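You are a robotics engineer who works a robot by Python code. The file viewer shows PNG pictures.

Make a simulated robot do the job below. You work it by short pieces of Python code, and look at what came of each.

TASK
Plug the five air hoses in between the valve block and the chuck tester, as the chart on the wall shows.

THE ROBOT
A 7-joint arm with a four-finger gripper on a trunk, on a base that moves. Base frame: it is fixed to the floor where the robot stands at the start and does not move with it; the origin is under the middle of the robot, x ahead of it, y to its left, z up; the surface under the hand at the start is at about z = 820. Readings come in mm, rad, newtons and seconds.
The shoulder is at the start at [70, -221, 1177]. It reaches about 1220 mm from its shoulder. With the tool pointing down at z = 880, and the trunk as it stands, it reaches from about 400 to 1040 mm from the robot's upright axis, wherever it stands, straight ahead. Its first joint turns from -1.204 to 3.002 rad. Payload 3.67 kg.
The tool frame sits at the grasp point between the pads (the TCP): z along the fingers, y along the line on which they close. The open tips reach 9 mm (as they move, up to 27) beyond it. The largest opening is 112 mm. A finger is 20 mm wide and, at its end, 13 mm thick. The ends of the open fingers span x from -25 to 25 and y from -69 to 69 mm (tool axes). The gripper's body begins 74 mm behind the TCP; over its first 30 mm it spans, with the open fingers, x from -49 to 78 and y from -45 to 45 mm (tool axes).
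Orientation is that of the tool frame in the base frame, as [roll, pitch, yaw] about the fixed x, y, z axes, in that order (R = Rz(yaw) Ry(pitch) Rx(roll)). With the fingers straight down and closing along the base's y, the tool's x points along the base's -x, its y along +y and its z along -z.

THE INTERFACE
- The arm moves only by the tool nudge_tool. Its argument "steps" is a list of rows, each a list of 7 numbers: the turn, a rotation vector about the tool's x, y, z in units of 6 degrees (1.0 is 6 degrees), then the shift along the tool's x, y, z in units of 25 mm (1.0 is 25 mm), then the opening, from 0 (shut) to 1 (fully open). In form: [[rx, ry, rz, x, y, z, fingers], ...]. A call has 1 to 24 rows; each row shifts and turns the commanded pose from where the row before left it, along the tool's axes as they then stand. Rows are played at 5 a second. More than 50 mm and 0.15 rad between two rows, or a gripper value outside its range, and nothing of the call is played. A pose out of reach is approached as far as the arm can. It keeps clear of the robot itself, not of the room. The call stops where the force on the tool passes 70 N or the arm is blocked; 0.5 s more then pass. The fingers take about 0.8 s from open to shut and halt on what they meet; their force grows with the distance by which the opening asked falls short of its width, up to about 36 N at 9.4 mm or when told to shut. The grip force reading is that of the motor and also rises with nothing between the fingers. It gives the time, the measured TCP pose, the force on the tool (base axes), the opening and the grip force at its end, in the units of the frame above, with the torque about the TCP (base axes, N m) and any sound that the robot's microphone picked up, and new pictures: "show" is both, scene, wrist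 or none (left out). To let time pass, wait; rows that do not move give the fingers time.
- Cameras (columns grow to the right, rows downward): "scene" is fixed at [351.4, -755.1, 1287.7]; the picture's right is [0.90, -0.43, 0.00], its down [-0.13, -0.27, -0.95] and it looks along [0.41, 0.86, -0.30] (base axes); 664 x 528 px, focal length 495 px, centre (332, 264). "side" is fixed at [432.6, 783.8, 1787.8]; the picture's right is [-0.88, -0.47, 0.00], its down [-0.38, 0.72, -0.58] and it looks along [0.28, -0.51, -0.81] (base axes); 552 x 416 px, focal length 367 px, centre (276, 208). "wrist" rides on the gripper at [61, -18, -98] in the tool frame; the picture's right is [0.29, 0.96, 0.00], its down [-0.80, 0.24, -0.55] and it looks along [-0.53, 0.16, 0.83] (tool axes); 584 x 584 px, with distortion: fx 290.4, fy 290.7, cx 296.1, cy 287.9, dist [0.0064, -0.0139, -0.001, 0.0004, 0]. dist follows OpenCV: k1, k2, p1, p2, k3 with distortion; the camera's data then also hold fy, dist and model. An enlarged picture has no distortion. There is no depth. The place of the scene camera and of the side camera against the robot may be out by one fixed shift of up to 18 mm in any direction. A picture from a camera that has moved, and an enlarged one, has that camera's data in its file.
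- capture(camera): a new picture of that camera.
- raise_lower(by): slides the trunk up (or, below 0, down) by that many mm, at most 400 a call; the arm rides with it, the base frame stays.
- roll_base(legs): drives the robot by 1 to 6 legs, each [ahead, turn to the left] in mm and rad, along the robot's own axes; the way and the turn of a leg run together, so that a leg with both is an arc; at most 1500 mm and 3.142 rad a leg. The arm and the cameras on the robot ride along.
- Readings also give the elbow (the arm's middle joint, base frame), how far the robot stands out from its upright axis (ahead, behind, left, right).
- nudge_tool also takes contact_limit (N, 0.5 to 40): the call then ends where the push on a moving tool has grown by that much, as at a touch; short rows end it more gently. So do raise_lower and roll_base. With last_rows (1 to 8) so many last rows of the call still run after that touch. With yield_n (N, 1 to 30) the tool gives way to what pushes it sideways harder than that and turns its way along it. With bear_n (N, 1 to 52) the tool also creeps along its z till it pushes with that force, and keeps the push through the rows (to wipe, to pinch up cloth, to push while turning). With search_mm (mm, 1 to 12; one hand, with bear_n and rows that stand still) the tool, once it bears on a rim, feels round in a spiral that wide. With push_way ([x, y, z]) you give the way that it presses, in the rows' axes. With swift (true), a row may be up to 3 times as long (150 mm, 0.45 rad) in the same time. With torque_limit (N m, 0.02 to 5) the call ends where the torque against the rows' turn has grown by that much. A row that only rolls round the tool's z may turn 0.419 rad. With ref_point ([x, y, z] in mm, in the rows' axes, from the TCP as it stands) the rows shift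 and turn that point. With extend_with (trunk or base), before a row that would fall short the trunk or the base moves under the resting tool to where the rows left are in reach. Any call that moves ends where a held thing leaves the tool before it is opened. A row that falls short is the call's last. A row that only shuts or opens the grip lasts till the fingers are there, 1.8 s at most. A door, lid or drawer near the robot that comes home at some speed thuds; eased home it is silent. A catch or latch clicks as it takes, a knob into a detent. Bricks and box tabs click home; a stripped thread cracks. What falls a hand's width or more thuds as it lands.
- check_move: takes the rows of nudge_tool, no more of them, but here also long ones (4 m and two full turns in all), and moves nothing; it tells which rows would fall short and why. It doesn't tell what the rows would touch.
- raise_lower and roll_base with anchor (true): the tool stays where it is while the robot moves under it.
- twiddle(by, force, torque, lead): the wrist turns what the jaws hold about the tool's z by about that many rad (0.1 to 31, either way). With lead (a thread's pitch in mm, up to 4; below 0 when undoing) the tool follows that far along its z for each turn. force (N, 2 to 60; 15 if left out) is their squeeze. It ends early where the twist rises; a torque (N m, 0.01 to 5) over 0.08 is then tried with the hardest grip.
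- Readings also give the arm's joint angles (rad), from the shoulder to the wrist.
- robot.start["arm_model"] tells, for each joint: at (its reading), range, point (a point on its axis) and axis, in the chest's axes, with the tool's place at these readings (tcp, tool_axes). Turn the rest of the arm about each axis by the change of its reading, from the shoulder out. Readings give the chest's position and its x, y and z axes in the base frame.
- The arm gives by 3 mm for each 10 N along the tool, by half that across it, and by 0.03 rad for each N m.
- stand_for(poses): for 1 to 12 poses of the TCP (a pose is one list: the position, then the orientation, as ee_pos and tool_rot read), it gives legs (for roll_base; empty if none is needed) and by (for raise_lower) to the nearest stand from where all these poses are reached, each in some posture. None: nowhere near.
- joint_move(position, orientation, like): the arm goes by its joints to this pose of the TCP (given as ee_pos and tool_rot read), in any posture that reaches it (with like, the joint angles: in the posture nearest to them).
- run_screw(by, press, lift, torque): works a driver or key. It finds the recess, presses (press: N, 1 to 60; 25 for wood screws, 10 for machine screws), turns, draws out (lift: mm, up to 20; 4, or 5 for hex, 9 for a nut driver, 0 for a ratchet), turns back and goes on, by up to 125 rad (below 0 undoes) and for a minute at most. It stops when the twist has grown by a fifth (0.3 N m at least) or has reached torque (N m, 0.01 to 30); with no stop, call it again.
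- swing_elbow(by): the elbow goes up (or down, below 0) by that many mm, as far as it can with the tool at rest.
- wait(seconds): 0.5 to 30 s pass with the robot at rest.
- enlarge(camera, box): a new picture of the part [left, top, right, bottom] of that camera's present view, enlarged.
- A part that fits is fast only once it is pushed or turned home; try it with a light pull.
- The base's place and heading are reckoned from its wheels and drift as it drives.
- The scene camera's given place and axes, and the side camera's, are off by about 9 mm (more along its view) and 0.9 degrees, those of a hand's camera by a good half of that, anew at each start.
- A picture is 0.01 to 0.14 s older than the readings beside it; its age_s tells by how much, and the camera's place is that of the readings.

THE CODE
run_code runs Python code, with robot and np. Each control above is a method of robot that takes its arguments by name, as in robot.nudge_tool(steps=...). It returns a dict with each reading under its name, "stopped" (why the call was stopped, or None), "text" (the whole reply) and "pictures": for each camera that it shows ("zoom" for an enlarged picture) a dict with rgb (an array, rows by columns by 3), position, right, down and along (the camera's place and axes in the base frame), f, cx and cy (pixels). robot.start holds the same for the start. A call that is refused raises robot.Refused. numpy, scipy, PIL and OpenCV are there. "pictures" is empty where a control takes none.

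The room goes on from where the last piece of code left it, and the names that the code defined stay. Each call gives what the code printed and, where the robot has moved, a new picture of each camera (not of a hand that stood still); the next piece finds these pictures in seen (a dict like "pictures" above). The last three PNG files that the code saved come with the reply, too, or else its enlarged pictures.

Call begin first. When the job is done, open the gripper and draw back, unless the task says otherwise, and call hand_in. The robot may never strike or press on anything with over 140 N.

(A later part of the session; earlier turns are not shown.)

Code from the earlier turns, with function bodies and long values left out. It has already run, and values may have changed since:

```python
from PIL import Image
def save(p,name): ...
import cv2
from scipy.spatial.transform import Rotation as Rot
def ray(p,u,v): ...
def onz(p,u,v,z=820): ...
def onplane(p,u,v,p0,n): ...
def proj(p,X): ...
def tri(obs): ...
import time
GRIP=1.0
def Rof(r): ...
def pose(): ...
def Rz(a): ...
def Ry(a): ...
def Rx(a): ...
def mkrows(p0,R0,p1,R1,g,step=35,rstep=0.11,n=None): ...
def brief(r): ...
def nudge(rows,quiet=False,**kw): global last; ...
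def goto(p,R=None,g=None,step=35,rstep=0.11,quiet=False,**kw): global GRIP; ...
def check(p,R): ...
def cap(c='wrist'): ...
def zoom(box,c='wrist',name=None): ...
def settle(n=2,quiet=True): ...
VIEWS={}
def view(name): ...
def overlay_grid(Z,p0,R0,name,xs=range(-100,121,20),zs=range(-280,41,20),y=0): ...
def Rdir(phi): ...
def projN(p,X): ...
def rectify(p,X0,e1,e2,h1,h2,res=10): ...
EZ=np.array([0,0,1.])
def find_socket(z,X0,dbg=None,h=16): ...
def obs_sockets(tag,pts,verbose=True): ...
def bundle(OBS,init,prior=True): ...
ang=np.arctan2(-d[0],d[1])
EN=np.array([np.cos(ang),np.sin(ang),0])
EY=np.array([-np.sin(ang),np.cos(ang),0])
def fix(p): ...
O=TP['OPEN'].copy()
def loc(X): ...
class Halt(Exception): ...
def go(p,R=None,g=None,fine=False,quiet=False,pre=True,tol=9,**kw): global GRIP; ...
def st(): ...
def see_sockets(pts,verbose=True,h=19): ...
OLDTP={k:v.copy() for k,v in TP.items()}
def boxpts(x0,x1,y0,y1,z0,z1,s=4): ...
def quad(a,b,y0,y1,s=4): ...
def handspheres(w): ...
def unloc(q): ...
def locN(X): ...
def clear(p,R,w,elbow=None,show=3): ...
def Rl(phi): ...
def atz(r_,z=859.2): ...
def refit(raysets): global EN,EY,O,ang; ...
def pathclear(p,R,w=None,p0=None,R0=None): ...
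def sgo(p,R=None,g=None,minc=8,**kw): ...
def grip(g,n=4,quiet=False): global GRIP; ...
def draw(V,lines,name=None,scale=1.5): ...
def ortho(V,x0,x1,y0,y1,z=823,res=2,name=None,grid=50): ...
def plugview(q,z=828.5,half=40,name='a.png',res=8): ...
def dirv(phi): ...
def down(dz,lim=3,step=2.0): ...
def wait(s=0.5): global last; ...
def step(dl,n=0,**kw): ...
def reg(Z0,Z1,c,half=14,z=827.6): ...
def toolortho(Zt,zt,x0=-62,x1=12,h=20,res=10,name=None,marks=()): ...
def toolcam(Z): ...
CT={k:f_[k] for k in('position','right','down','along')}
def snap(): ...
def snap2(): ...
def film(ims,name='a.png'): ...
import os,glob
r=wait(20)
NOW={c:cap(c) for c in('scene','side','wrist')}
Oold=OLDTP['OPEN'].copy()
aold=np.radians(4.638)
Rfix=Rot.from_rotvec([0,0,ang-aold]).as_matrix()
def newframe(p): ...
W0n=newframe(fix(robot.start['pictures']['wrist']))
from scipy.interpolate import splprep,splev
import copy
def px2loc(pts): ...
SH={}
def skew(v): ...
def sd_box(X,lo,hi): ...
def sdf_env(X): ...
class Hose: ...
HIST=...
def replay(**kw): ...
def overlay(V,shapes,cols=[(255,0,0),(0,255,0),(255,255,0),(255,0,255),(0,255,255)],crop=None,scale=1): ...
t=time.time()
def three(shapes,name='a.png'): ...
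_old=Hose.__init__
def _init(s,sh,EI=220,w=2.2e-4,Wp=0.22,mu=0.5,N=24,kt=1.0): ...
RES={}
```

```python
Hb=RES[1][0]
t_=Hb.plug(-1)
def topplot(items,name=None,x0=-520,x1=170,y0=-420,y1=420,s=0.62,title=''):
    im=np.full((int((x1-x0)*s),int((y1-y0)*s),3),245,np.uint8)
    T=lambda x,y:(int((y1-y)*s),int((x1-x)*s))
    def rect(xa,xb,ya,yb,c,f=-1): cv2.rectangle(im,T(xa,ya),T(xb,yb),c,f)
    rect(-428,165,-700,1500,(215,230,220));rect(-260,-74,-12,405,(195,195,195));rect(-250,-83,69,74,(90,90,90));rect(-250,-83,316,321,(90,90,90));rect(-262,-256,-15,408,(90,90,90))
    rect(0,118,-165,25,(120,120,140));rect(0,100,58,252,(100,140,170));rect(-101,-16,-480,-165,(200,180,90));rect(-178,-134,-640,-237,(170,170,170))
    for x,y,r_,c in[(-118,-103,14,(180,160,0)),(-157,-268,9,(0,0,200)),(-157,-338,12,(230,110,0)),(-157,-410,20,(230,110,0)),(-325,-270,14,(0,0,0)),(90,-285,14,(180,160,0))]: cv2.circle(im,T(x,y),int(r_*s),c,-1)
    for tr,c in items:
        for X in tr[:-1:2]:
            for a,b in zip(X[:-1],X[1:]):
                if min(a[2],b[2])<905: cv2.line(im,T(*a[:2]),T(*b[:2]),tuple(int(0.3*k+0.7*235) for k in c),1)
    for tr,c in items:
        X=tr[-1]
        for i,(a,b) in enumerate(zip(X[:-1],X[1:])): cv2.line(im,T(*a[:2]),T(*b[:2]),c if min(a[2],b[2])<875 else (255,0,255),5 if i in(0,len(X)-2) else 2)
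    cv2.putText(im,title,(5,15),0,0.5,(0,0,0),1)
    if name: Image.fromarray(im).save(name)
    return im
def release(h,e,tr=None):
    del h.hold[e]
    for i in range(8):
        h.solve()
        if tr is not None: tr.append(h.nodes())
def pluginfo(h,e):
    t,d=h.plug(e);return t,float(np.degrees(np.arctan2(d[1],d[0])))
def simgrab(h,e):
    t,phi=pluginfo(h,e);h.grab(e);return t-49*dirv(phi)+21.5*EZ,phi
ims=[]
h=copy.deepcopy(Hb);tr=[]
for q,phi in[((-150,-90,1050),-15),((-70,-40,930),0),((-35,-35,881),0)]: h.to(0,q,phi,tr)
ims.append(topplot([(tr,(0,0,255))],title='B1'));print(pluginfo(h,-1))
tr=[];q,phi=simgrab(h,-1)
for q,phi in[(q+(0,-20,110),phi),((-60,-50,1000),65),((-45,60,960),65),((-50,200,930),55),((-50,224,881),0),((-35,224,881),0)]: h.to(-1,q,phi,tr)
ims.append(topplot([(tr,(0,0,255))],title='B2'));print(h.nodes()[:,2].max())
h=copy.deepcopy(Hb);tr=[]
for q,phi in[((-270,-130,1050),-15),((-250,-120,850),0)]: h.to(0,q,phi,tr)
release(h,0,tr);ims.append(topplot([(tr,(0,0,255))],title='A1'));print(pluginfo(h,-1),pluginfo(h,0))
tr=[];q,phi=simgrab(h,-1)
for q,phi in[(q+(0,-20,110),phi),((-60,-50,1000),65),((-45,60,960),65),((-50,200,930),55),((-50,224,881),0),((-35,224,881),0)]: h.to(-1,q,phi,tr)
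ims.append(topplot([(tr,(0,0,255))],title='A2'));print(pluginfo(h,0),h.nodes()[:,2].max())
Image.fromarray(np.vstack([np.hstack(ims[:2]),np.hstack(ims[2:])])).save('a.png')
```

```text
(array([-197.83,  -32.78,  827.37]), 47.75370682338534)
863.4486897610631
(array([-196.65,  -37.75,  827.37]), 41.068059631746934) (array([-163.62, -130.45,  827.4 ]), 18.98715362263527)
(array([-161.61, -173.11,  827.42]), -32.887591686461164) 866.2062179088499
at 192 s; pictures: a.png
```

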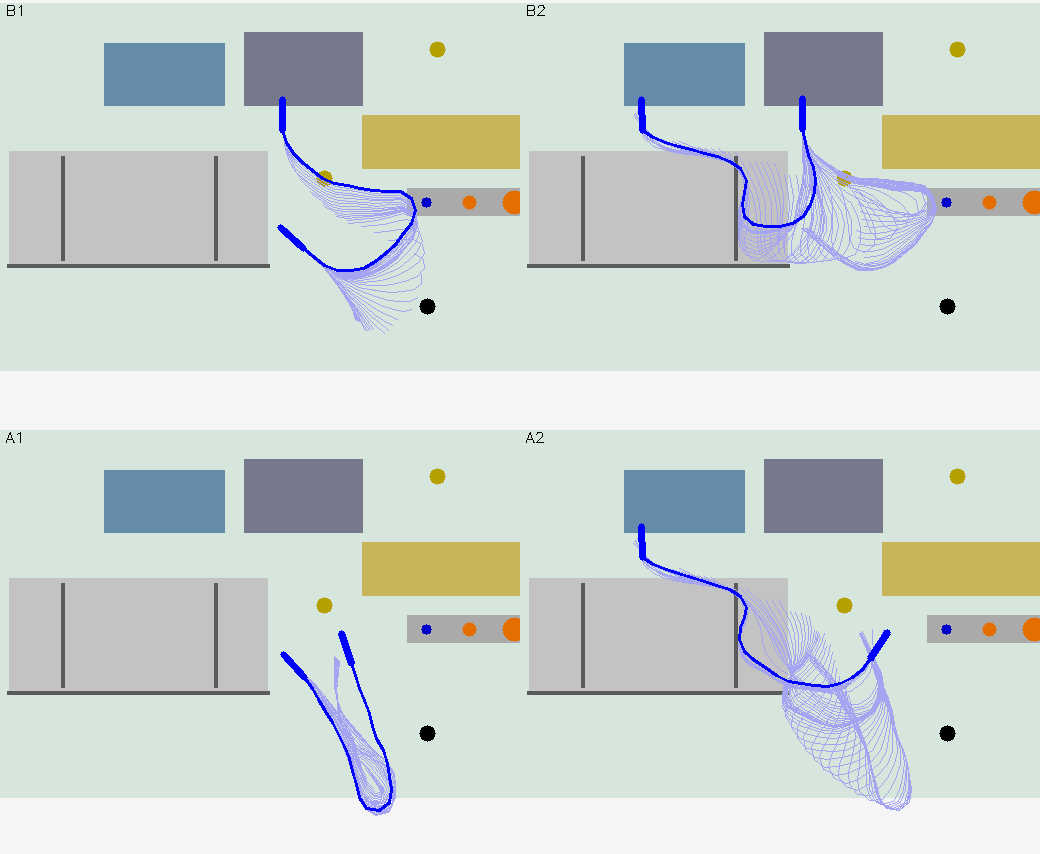

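```python
ims=[]
for q,phi in [((-270,-130,1080),160),((-265,-122,980),160),((-258,-118,890),168)]:
    sgo(unloc(q),Rl(phi),step=10,rstep=0.05,quiet=True);wait(1)
    a=zoom([170,260,430,440],'scene')['rgb'];ims.append(cv2.resize(a,(440,350),interpolation=cv2.INTER_AREA))
st();Image.fromarray(np.hstack(ims)).save('a.png')
```

```text
pos [660.8   5.4 892.2] loc [-254.39 -116.02  892.2 ] xdir 172.1 z [ 0.01  0.   -1.  ] F [0.0, 0.0, -0.2] w 17.7 gf 36.2 q [ 2.4   0.35 -0.37  2.32  0.34 -0.02 -0.17]
at 205 s; pictures: scene, wrist, side, a.png
```

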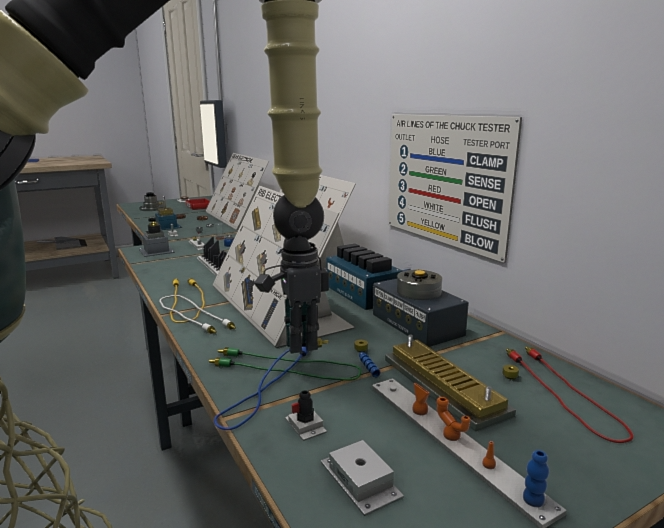

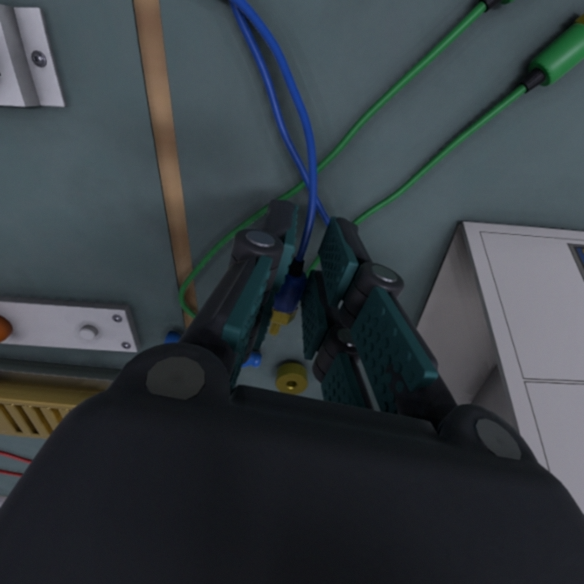

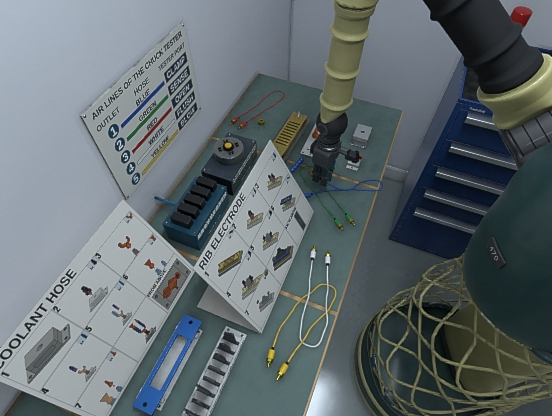

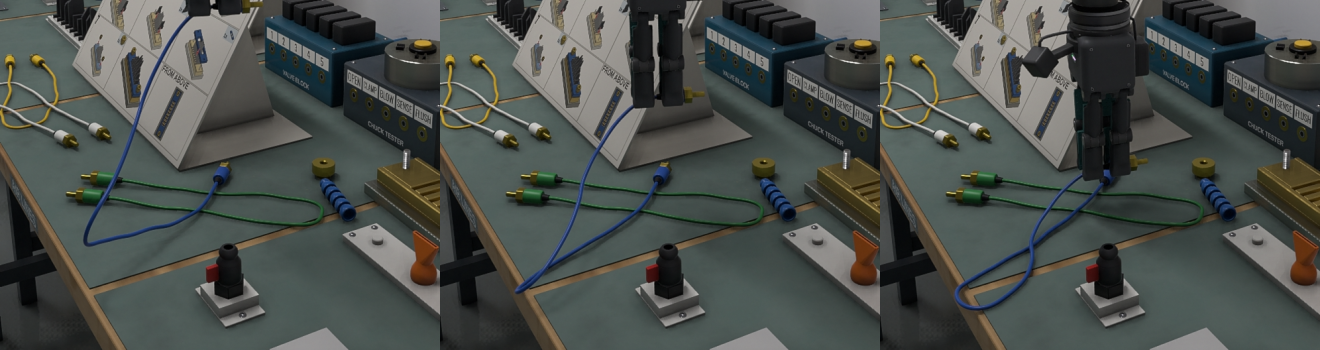

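```python
r=robot.raise_lower(by=-110,anchor=True);last=r;brief(r);st()
sgo(unloc((-236,-146,868)),Rl(190),step=8,rstep=0.05)
r=down(16,lim=2.5,step=1.5);st()
grip(0.25,5)
step((0,0,40),2)
sgo(unloc((-215,-150,1000)),Rl(200),g=1.0)
V=fix(cap());ortho(V,-430,0,-330,60,res=2,name='a.png');
```

```text
t 207.0 pos [661.5, 4.8, 892.1] rot [3.139, 0.005, 3.003] F [0.2, -0.4, -0.9] T [-0.01, 0.02, -0.01] w 17.7 gf 36.1  
pos [661.5   4.8 892.1] loc [-253.73 -116.67  892.1 ] xdir 172.1 z [ 0.01  0.   -1.  ] F [0.2, -0.4, -0.9] w 17.7 gf 36.1 q [ 2.61  0.2  -0.47  2.37  0.36 -0.23 -0.18]
pos [679.4 -23.8 867.7] loc [-238.08 -146.56  867.7 ] xdir -165.5 z [-0. -0. -1.] F [0.55, 0.24, -0.58] w 17.7 gf 35.2 q [ 2.58  0.29 -0.48  2.31  0.14 -0.2  -0.41]
    path clearance (70.9, 'body', 'board', np.float64(0.25)) now [(83.7, 'body', 'board')]
t 212.4 pos [680.9, -23.3, 850.8] rot [-3.14, -0.001, -2.888] F [-0.9, 0.3, 1.2] T [-0.03, 0.02, -0.03] w 17.7 gf 35.7 STOP: stopped in row 11: the force on the tool changed by as much as was asked; the commanded pose now lies on the row's line, as far along as the tool got
   > joints allow a turn about the tool's z of: [4.538, -4.014]
   > stopped in row 11: the force on the tool changed by as much as was asked; the commanded pose now lies on the row's line, as far along as the tool got
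pos [680.9 -23.3 850.8] loc [-236.55 -146.18  850.8 ] xdir -165.5 z [-0. -0. -1.] F [-0.9, 0.3, 1.2] w 17.7 gf 35.7 q [ 2.55  0.31 -0.47  2.31  0.14 -0.17 -0.41]
pos [680.5 -23.1 851. ] loc [-236.93 -145.95  851.  ] xdir -165.5 z [-0. -0. -1.] F [-0.21, 0.52, 1.1] w 27.9 gf 0.1 q [ 2.55  0.31 -0.47  2.31  0.14 -0.17 -0.41]
pos [704.1 -25.4 999.9] loc [-213.58 -150.06  999.9 ] xdir -155.5 z [ 0.  0. -1.] F [0.1, -0.45, -0.16] w 112.1 gf 0.1 q [ 2.81  0.18 -0.54  2.26  0.04 -0.51 -0.49]
    path clearance (58.6, 'fingers', 'board', np.float64(0.1)) now [(73.2, 'fingers', 'board')]
at 217 s; pictures: scene, wrist, side, a.png
```

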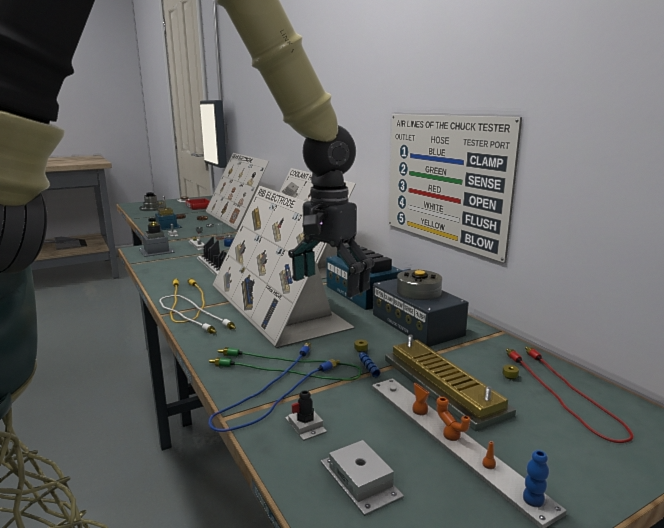

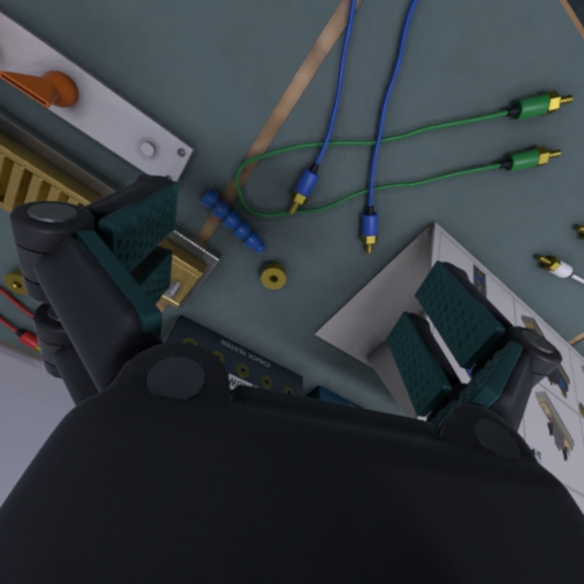

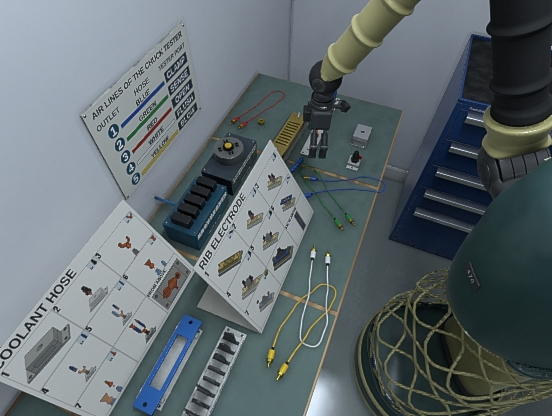

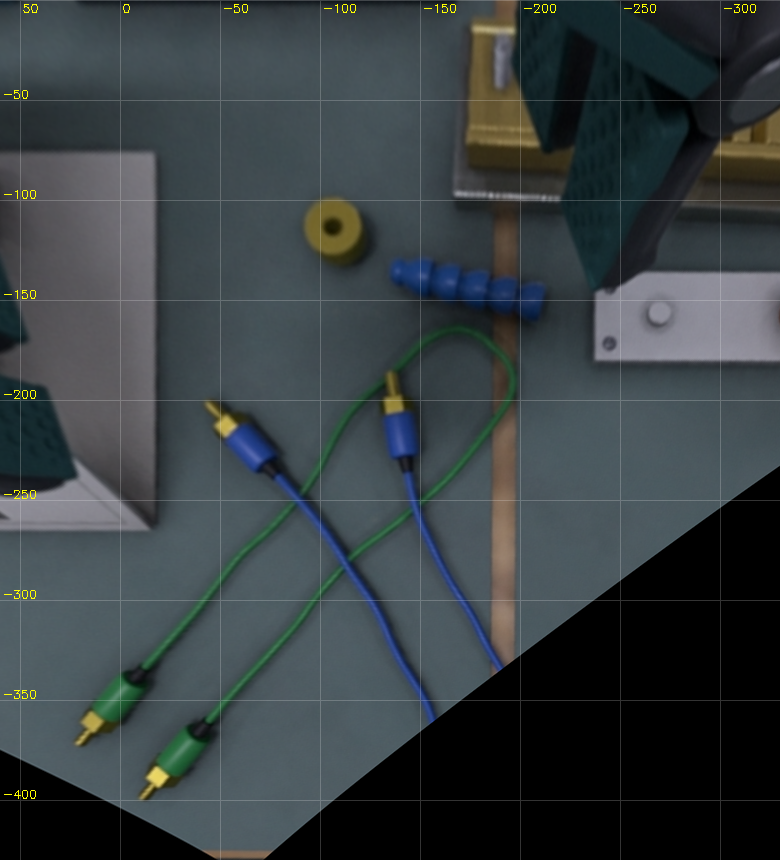

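```python
Lw=np.stack([EN,EY,EZ],1)
def frame(xl,zl):
    x=Lw@np.array(xl,float);z=Lw@np.array(zl,float);return np.stack([x,np.cross(z,x),z],1)
t=np.radians(20);a=dirv(78)
Rg=frame(a*np.cos(t)-EZ*np.sin(t),-(EZ*np.cos(t)+a*np.sin(t)))
def Rup(az): b=dirv(az);return frame(EZ*np.cos(t)+b*np.sin(t),b*np.cos(t)-EZ*np.sin(t))
def checkseq(seq):
    p0,R0=pose();rows=[]
    for p,R in seq:
        n=int(max(1,np.ceil(np.linalg.norm(Rot.from_matrix(R0.T@R).as_rotvec())/0.45)))
        rows+=mkrows(p0,R0,np.array(p,float),R,GRIP,n=n);p0,R0=np.array(p,float),R
    return len(rows),robot.check_move(steps=rows)['text']
pre=[(unloc((-160,-200,960)),Rl(130)),(unloc((-145,-190,950)),Rg),(unloc((-143,-170,855)),Rg),(unloc((-200,-240,980)),Rg)]
print(checkseq(pre),clear(unloc((-143,-168,855)),Rg,30))
for az in(-50,-35,-15,0,20):
    print(az,checkseq(pre+[(unloc((-200,-250,980)),Rup(78)),(unloc((-180,-255,960)),Rup(az)),(unloc((-175,-255,870)),Rup(az))]))
    print('  direct',checkseq(pre+[(unloc((-180,-255,960)),Rup(az)),(unloc((-175,-255,870)),Rup(az))]))
```

```text
(8, 'every row is in reach') [(12.6, 'fingers', 'elec'), (31.1, 'wrist', 'board'), (33.2, 'fingers', 'nut')]
-50 (18, 'would fall short: row 15, 16, 17, 18 (row 15: joint 4 at its end (1 is at the shoulder); short by 1.0 mm and 0.175 rad; another posture of the arm reaches the last pose; with extend_with the robot looks for a place from which the rows are in reach)')
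  direct (15, 'would fall short: row 13 (row 13: joint 4 at its end (1 is at the shoulder); short by 2.0 mm and 0.279 rad; another posture of the arm reaches the last pose; with extend_with the robot looks for a place from which the rows are in reach)')
-35 (18, 'would fall short: row 16, 17, 18 (row 16: joint 4 at its end (1 is at the shoulder); short by 4.0 mm and 0.401 rad; another posture of the arm reaches the last pose; with extend_with the robot looks for a place from which the rows are in reach)')
  direct (15, 'would fall short: row 12, 13, 14, 15 (row 12: joint 1, 4 at its end (1 is at the shoulder); short by 1.0 mm and 0.052 rad; another posture of the arm reaches the last pose; with extend_with the robot looks for a place from which the rows are in reach)')
-15 (17, 'would fall short: row 16, 17 (row 16: joint 4 at its end (1 is at the shoulder); short by 5.0 mm and 0.436 rad; another posture of the arm reaches the last pose; with extend_with the robot looks for a place from which the rows are in reach)')
  direct (14, 'would fall short: row 12, 13, 14 (row 12: joint 1, 4 at its end (1 is at the shoulder); short by 2.0 mm and 0.209 rad; another posture of the arm reaches the last pose; with extend_with the robot looks for a place from which the rows are in reach)')
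0 (17, 'would fall short: row 16 (row 16: joint 4 at its end (1 is at the shoulder); short by 2.0 mm and 0.14 rad; another posture of the arm reaches the last pose; with extend_with the robot looks for a place from which the rows are in reach)')
  direct (14, 'would fall short: row 13 (row 13: joint 4 at its end (1 is at the shoulder); short by 3.0 mm and 0.297 rad; another posture of the arm reaches the last pose; with extend_with the robot looks for a place from which the rows are in reach)')
20 (16, 'every row is in reach')
  direct (14, 'every row is in reach')
at 217 s; pictures: scene, wrist, side
```

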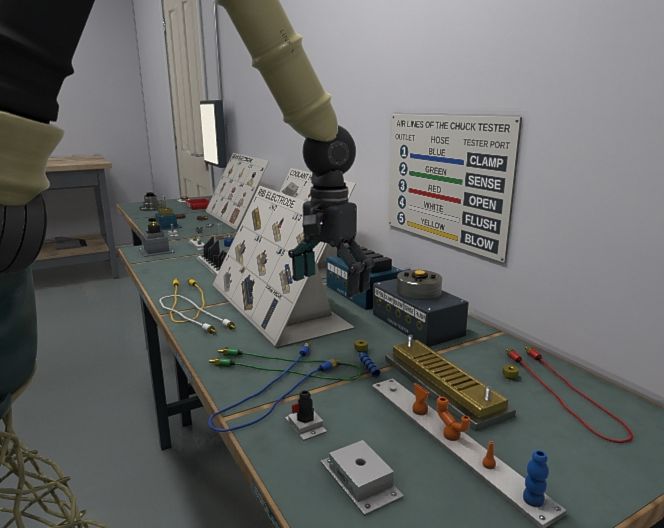

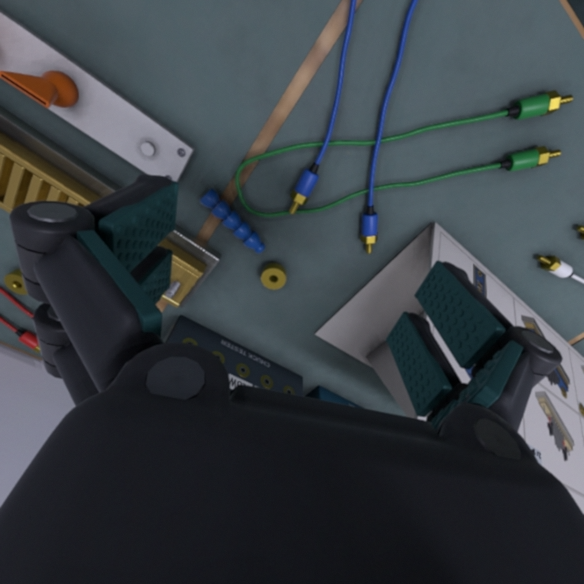

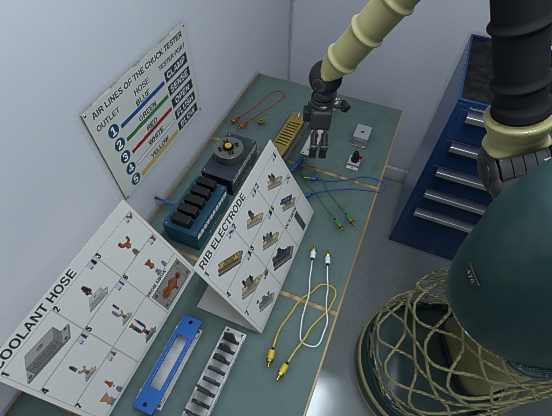

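```python
sgo(unloc((-165,-205,980)),Rl(130),g=0.6)
sgo(unloc((-146,-190,930)),Rg,g=0.6)
Zs=plugview((-144,-172),z=828.5,half=50,res=6,name='a.png')
Zp=plugview((-157,-268),z=833,half=25,res=10,name='b.png')
```

```text
pos [756.3 -76.6 980.1] loc [-165.47 -205.12  980.1 ] xdir 134.4 z [-0.01 -0.   -1.  ] F [-0.05, 0.12, 0.08] w 67.1 gf 0.1 q [ 2.6   0.09 -0.73  2.13  0.53 -0.61  0.2 ]
    path clearance (72.4, 'fingers', 'board', np.float64(0.08)) now [(68.3, 'fingers', 'rack')]
pos [773.3 -58.9 929.7] loc [-147.16 -188.77  929.7 ] xdir 82.6 z [-0.04 -0.34 -0.94] F [-0.16, -0.02, -0.08] w 67.1 gf 0.0 q [ 2.19 -0.26 -0.88  2.08  0.8  -0.68  1.05]
    path clearance (52.0, 'cam', 'board', np.float64(1.0)) now [(50.6, 'cam', 'board')]
at 223 s; pictures: scene, wrist, side, a.png, b.png
```

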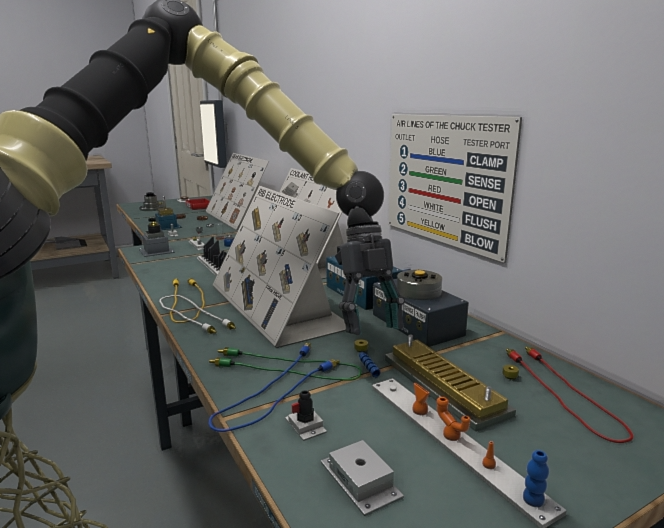

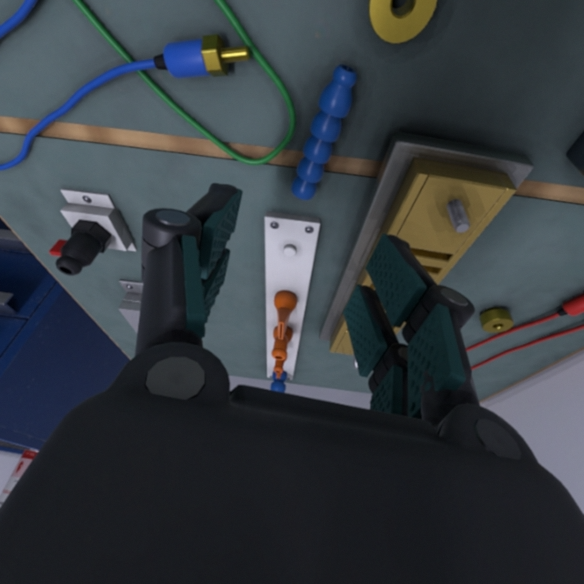

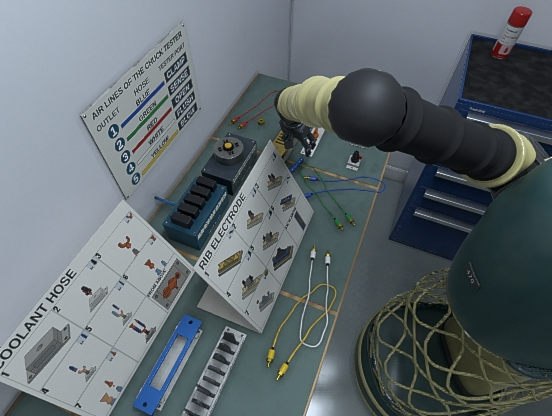

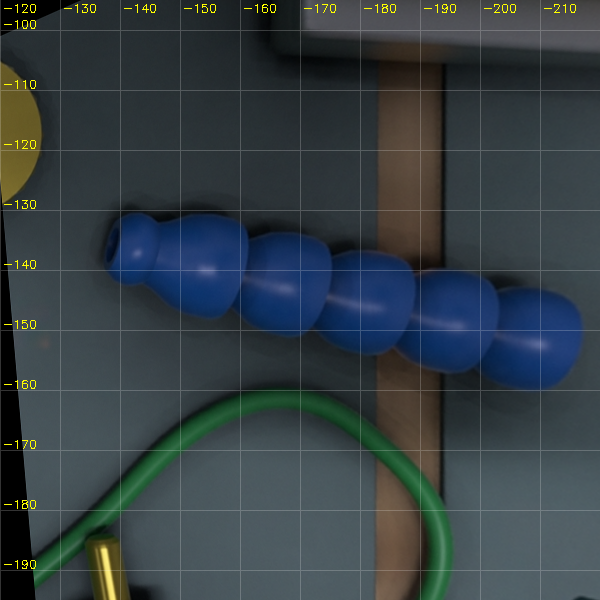

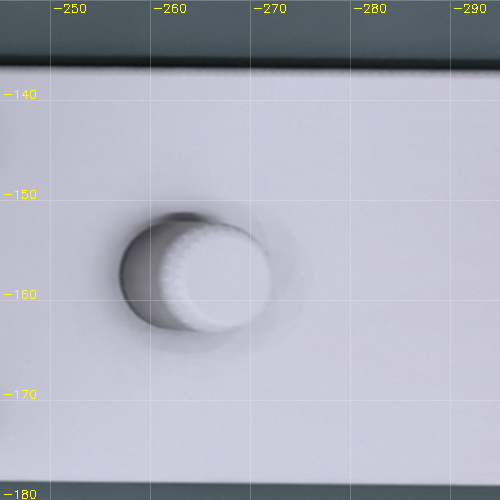

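```python
a=dirv(77.4);Rg=frame(a*np.cos(t)-EZ*np.sin(t),-(EZ*np.cos(t)+a*np.sin(t)))
G=np.array([-151.8,-209,828.5])+50*a
q=G-6.8*a+14*a;q[2]=872
grip(0.21)
sgo(unloc(q),Rg,minc=2)
def intool(Z,u,v,z):
    # a point seen at height z, in the tool frame (camera's fixed place in the tool; the hand's height from the readings)
    p0,R0=pose();o,d=ray(toolcam(Z),u,v);s=(z-p0[2]-R0[2]@o)/(R0[2]@d);return o+d*s
def handortho(Z,z,x0=-60,x1=60,h=25,res=6,name=None):
    # level plane at height z, in hand-aligned axes through the TCP
    p0,R0=pose();q=dict(Z);ex=R0[:,0]*[1,1,0];ex/=np.linalg.norm(ex);B=np.stack([ex,np.cross(-EZ,ex),-EZ])@R0
    for k in CT: q[k]=B@CT[k]
    return toolortho(q,p0[2]-z,x0,x1,h,res,name)
handortho(fix(zoom([220,130,400,400])),828.5,-50,50,25,7,'a.png');
```

```text
pos [773.3 -59.3 929.5] loc [-147.19 -189.17  929.5 ] xdir 82.3 z [-0.04 -0.34 -0.94] F [0.14, 0.11, 0.28] w 23.7 gf 0.0 q [ 2.19 -0.26 -0.88  2.08  0.8  -0.67  1.05]
pos [779.3 -22.  874.2] loc [-138.34 -152.44  874.2 ] xdir 81.8 z [-0.04 -0.33 -0.94] F [0.19, -0.05, 0.1] w 23.7 gf 0.0 q [ 2.14 -0.25 -0.78  2.05  0.81 -0.61  1.15]
    path clearance (16.5, 'wrist', 'board', np.float64(1.0)) now [(3.0, 'forearm', 'board')]
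at 225 s; pictures: scene, wrist, side, a.png
```

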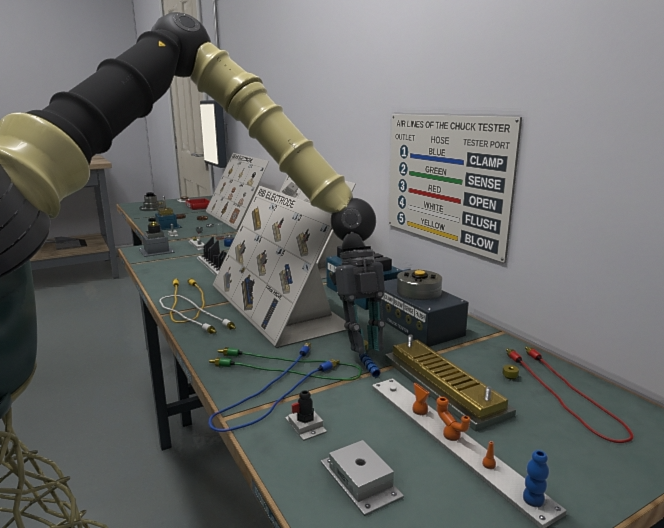

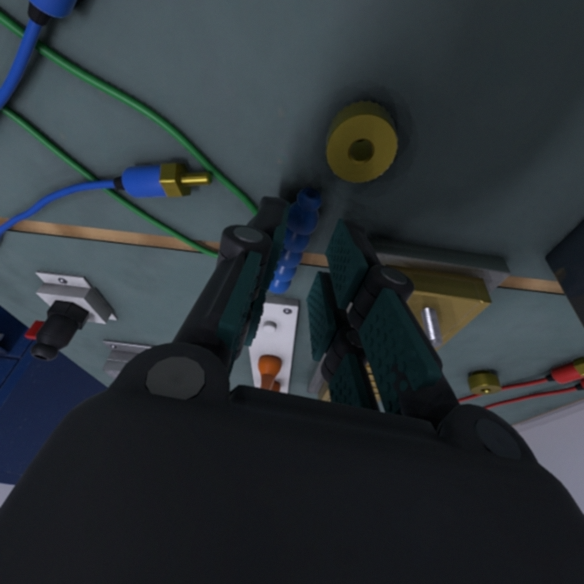

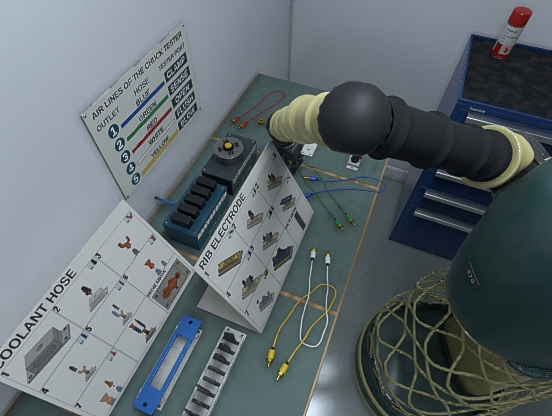

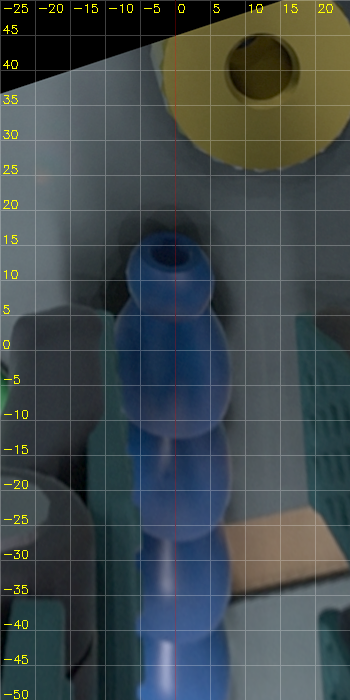

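```python
def elb(): print('elbow',loc(last['elbow']),clear(*pose(),last['grip_width'],last['elbow'],show=2),'trunk',last['trunk travel left (down, up)'])
elb()
q2=G-6.8*a-25*a;q2[2]=900
go(unloc(q2),Rg);elb()
r=robot.raise_lower(by=200,anchor=True);last=r;brief(r);st();elb()
```

```text
elbow [-351.77  196.48 1403.6 ] [(3.0, 'forearm', 'board'), (16.4, 'wrist', 'board')] trunk [-600.0, 240.0]
pos [771.  -60.8 898.5] loc [-149.6  -190.49  898.5 ] xdir 81.9 z [-0.06 -0.34 -0.94] F [0.11, 0.1, 0.09] w 23.7 gf 0.1 q [ 2.18 -0.21 -0.82  2.07  0.77 -0.61  1.1 ]
elbow [-348.58  172.77 1425.7 ] [(41.3, 'fingers', 'rack'), (45.1, 'fingers', 'elec')] trunk [-600.0, 240.0]
t 230.3 pos [772.1, -61.0, 896.8] rot [-3.133, 0.349, 1.43] F [-0.5, -0.1, 1.0] T [0.03, -0.05, -0.01] w 23.7 gf 0.1  
pos [772.1 -61.  896.8] loc [-148.51 -190.78  896.8 ] xdir 81.9 z [-0.06 -0.34 -0.94] F [-0.5, -0.1, 1.0] w 23.7 gf 0.1 q [ 1.92 -0.05 -0.63  1.95  0.93 -0.36  1.07]
elbow [-252.69  127.37 1499.3 ] [(41.3, 'fingers', 'rack'), (43.3, 'fingers', 'elec')] trunk [-800.0, 40.0]
at 230 s; pictures: scene, wrist, side
```

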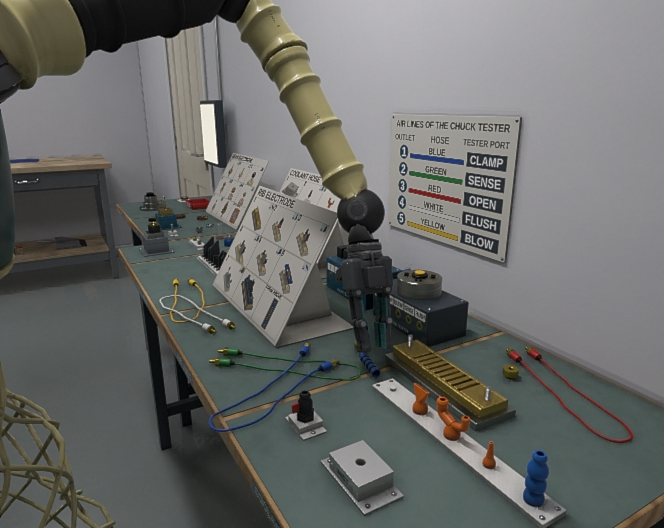

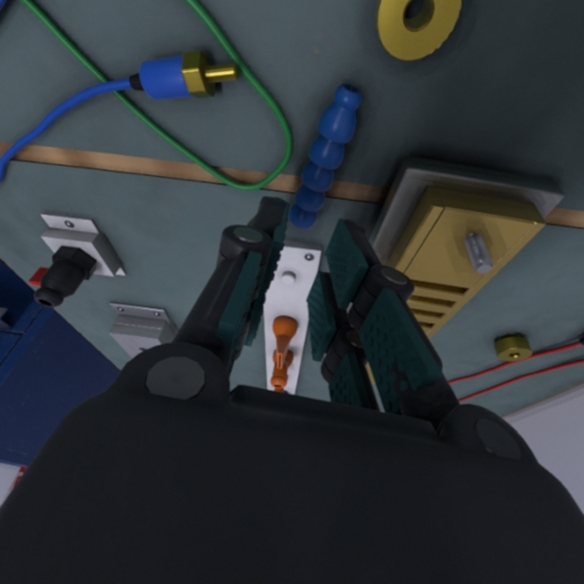

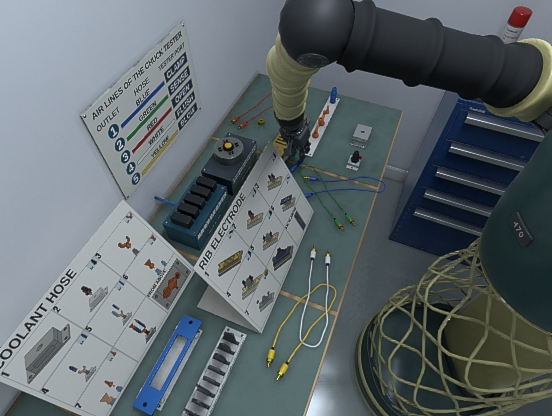

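```python
def pathclear(p,R,w=None,p0=None,R0=None):
    if p0 is None: p0,R0=pose()
    if w is None: w=max(last['grip_width'],GRIP*112)
    pc,Rc=pose();wc0=pc+Rc@np.array([0,0,-221.]);e0=np.array(last['elbow'])
    rv=Rot.from_matrix(R0.T@R).as_rotvec()
    n=int(max(1,np.linalg.norm(p-p0)/12,np.linalg.norm(rv)/0.1))+1;out=[]
    for t_ in np.linspace(0,1,n+1)[1:]:
        pp=p0+(p-p0)*t_;RR=R0@Rot.from_rotvec(rv*t_).as_matrix();wc=pp+RR@np.array([0,0,-221.])
        out.append(clear(pp,RR,w,e0+0.6*(wc-wc0),show=1)[0]+(round(float(t_),2),))
    return min(out)
for off in(14,10,6,0):
    q=G-6.8*a+off*a;q[2]=856;print(off,pathclear(unloc(q),Rg))
q=G-6.8*a+10*a;q[2]=874
sgo(unloc(q),Rg,minc=6);elb()
handortho(fix(zoom([220,130,400,400])),828.5,-50,50,25,7,'a.png');
```

```text
14 (-1.3, 'forearm', 'board', 1.0)
10 (2.2, 'forearm', 'board', 1.0)
6 (5.7, 'forearm', 'board', 1.0)
0 (11.1, 'forearm', 'board', 1.0)
pos [777.1 -24.9 875.4] loc [-140.76 -155.17  875.4 ] xdir 81.9 z [-0.05 -0.34 -0.94] F [0.01, 0.29, 0.16] w 23.7 gf 0.1 q [ 1.87 -0.11 -0.61  1.92  0.95 -0.38  1.14]
    path clearance (9.7, 'forearm', 'board', 1.0) now [(7.0, 'forearm', 'board')]
elbow [-265.74  158.36 1475.3 ] [(7.0, 'forearm', 'board'), (17.4, 'wrist', 'board')] trunk [-800.0, 40.0]
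at 232 s; pictures: scene, wrist, side, a.png
```

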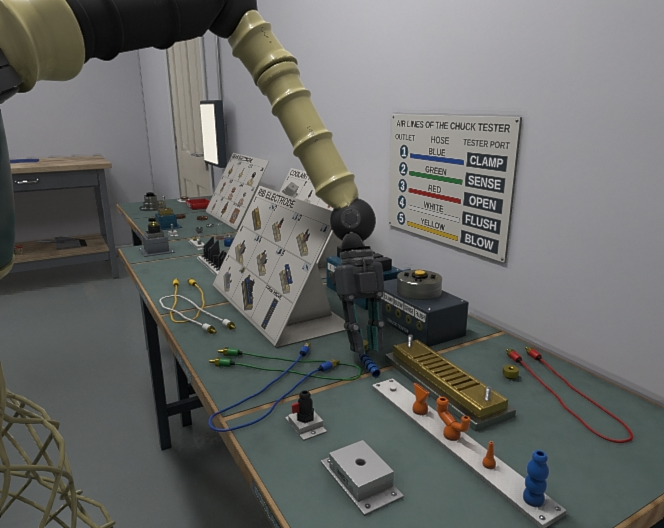

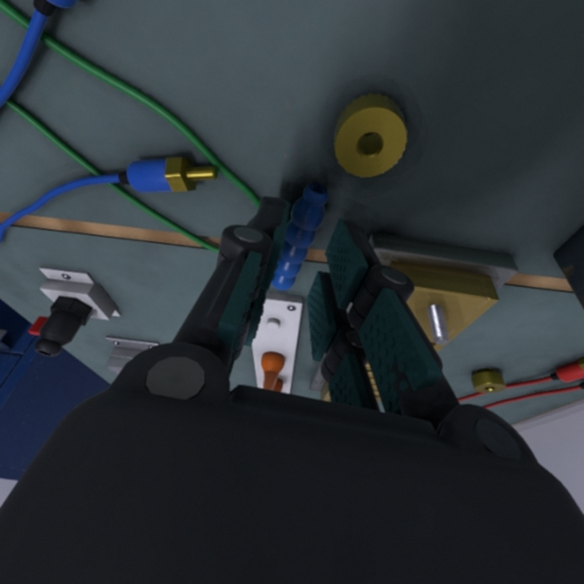

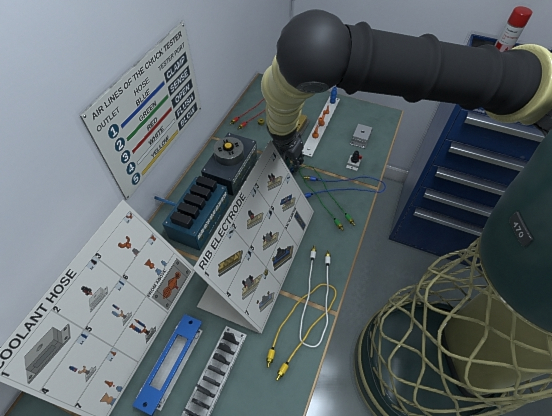

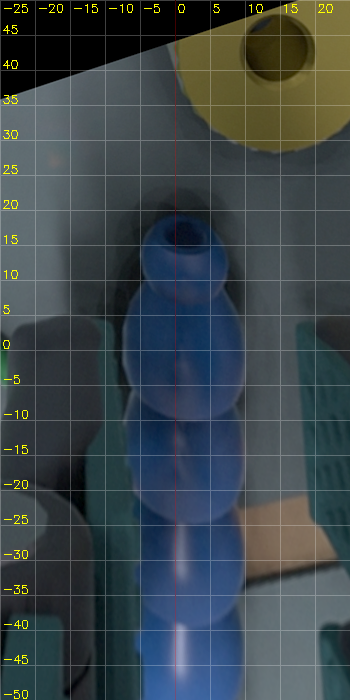

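```python
t=np.radians(15);Rg=frame(a*np.cos(t)-EZ*np.sin(t),-(EZ*np.cos(t)+a*np.sin(t)))
q=G-8.6*a+12*a;q[2]=872
sgo(unloc(q),Rg,minc=6);elb()
i1=handortho(fix(zoom([220,130,400,400])),828.5,-50,50,25,7,'a.png');
```

```text
pos [778.1 -27.3 874.2] loc [-139.94 -157.64  874.2 ] xdir 81.5 z [-0.04 -0.25 -0.97] F [-0.11, -0.09, 0.32] w 23.7 gf 0.0 q [ 1.94  0.01 -0.54  1.93  0.97 -0.31  1.04]
    path clearance (16.7, 'forearm', 'board', 0.5) now [(26.9, 'fingers', 'elec')]
elbow [-244.48   99.75 1510.4 ] [(26.9, 'fingers', 'elec'), (27.9, 'fingers', 'nut')] trunk [-800.0, 40.0]
at 234 s; pictures: scene, wrist, side, a.png
```

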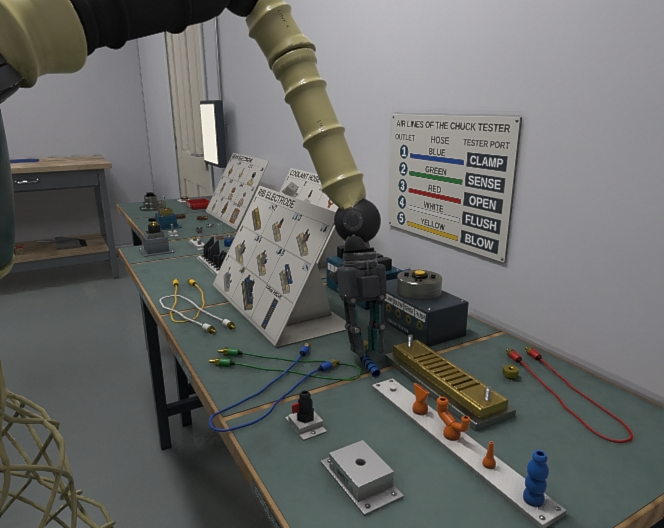

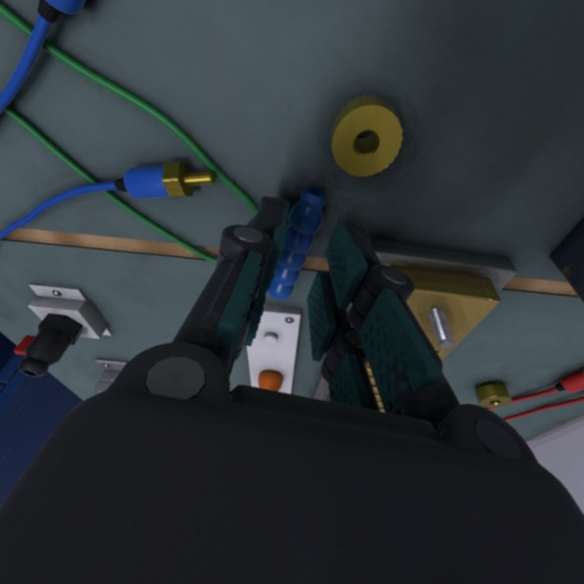

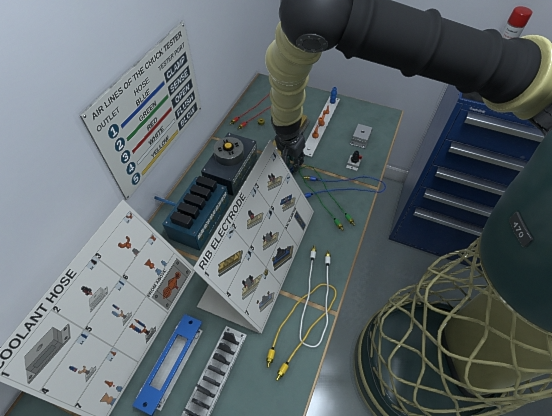

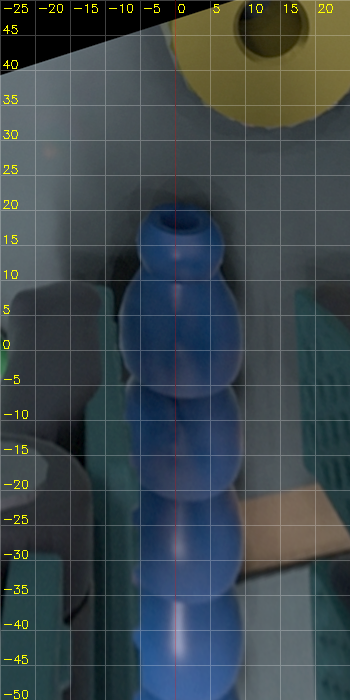

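```python
step((0,0,-12),2)
r=down(14,lim=2.5,step=1.0);st();elb()
step((0,0,1.2),1)
for k in range(4): step(-3.1*a,0)
settle();st()
Zq=fix(zoom([220,130,400,400]));i1=handortho(Zq,828.5,-60,40,25,6)
grip(0.10,6)
Zq=fix(zoom([220,130,400,400]));i2=handortho(Zq,828.5,-60,40,25,6);zgr=pose()[0][2];Rgr=pose()[1]
for k in range(5): step((0,0,6),0)
settle();st()
Zq2=fix(zoom([220,130,400,400]));i3=handortho(Zq2,828.5+pose()[0][2]-zgr,-60,40,25,6)
Image.fromarray(np.hstack([i1,i2,i3])).save('a.png')
```

```text
t 237.6 pos [779.0, -29.2, 852.7] rot [-3.141, 0.257, 1.422] F [-1.1, 0.4, 0.9] T [0.03, 0.05, 0.0] w 23.7 gf 0.1 STOP: stopped in row 9: the force on the tool changed by as much as was asked; the commanded pose now lies on the row's line, as far along as the tool got
   > joints allow a turn about the tool's z of: [2.094, -5.934]
   > stopped in row 9: the force on the tool changed by as much as was asked; the commanded pose now lies on the row's line, as far along as the tool got
pos [779.  -29.2 852.7] loc [-139.19 -159.6   852.7 ] xdir 81.5 z [-0.04 -0.25 -0.97] F [-1.1, 0.4, 0.9] w 23.7 gf 0.1 q [ 1.91  0.03 -0.52  1.91  0.98 -0.29  1.04]
elbow [-238.16   93.35 1490.5 ] [(13.9, 'fingers', 'elec'), (24.1, 'fingers', 'nut')] trunk [-797.0, 43.0]
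pos [778.  -40.5 853.8] loc [-141.06 -170.79  853.8 ] xdir 81.5 z [-0.04 -0.25 -0.97] F [0.16, 0.08, -0.17] w 23.7 gf 0.0 q [ 1.92  0.06 -0.52  1.91  0.98 -0.28  1.02]
pos [777.6 -40.3 853.9] loc [-141.44 -170.56  853.9 ] xdir 81.5 z [-0.04 -0.25 -0.97] F [0.01, 0.15, 0.09] w 17.6 gf 21.5 q [ 1.92  0.06 -0.52  1.91  0.98 -0.28  1.02]
pos [777.9 -39.7 884.9] loc [-141.1  -169.98  884.9 ] xdir 81.5 z [-0.04 -0.25 -0.97] F [-0.11, 0.22, 0.07] w 17.6 gf 21.1 q [ 1.96  0.03 -0.55  1.94  0.96 -0.31  1.02]
at 246 s; pictures: scene, wrist, side, a.png
```

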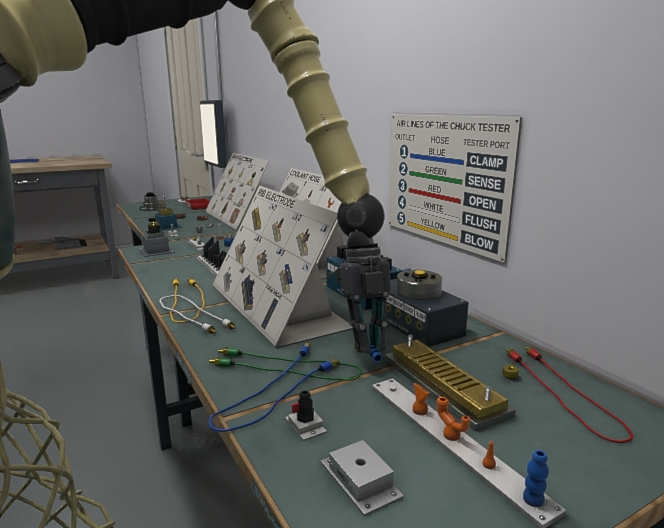

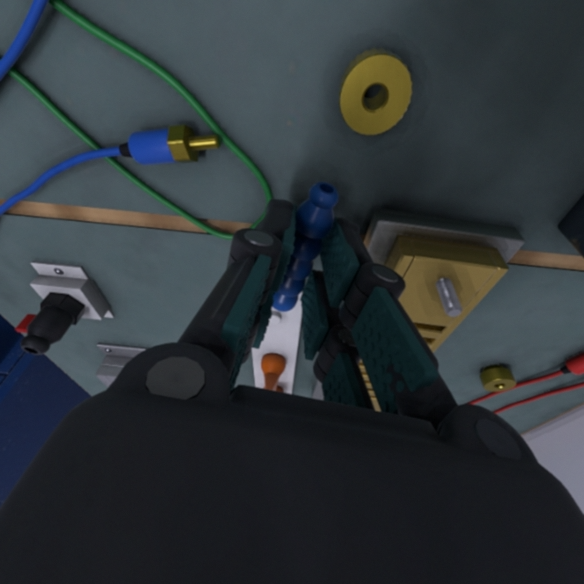

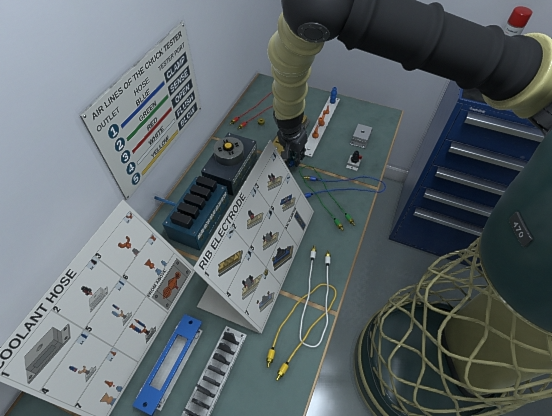

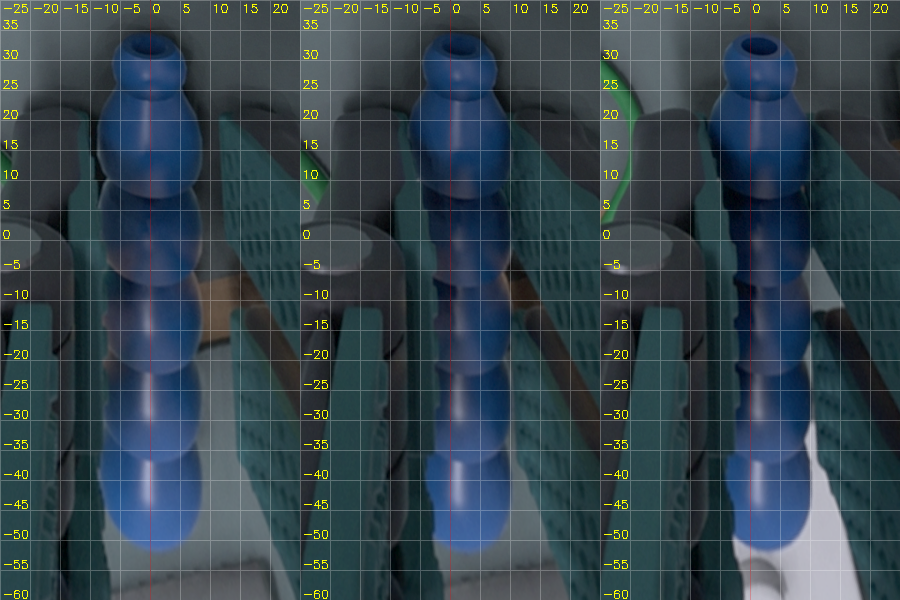

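```python
aw=Lw@a
Bt=Rgr.T@(-40*aw-25.4*EZ);Bt[1]=1.5;At=Rgr.T@aw;print(Bt,At)
sgo(unloc((-200,-240,1000)),Rg)
for az in(-50,-35,-15,0,20):
    print(az,checkseq([(unloc((-200,-250,1000)),Rup(78)),(unloc((-180,-255,980)),Rup(az)),(unloc((-175,-255,868)),Rup(az))]))
    print('  direct',checkseq([(unloc((-180,-255,980)),Rup(az)),(unloc((-175,-255,868)),Rup(az))]))
```

```text
[-32.23   1.5   34.73] [ 0.97 -0.01 -0.25]
pos [ 725.4 -116.5  999.6] loc [-199.34 -242.52  999.6 ] xdir 82.2 z [-0.04 -0.26 -0.97] F [0.0, -0.59, -0.22] w 17.6 gf 21.0 q [ 2.2   0.09 -0.67  2.16  0.87 -0.29  0.89]
    path clearance (39.0, 'fingers', 'rack', 0.46) now [(80.0, 'fingers', 'rack')]
-50 (10, 'every row is in reach')
  direct (7, 'every row is in reach')
-35 (10, 'every row is in reach')
  direct (7, 'every row is in reach')
-15 (9, 'every row is in reach')
  direct (6, 'every row is in reach')
0 (9, 'every row is in reach')
  direct (6, 'every row is in reach')
20 (8, 'every row is in reach')
  direct (6, 'every row is in reach')
at 248 s; pictures: scene, wrist, side
```

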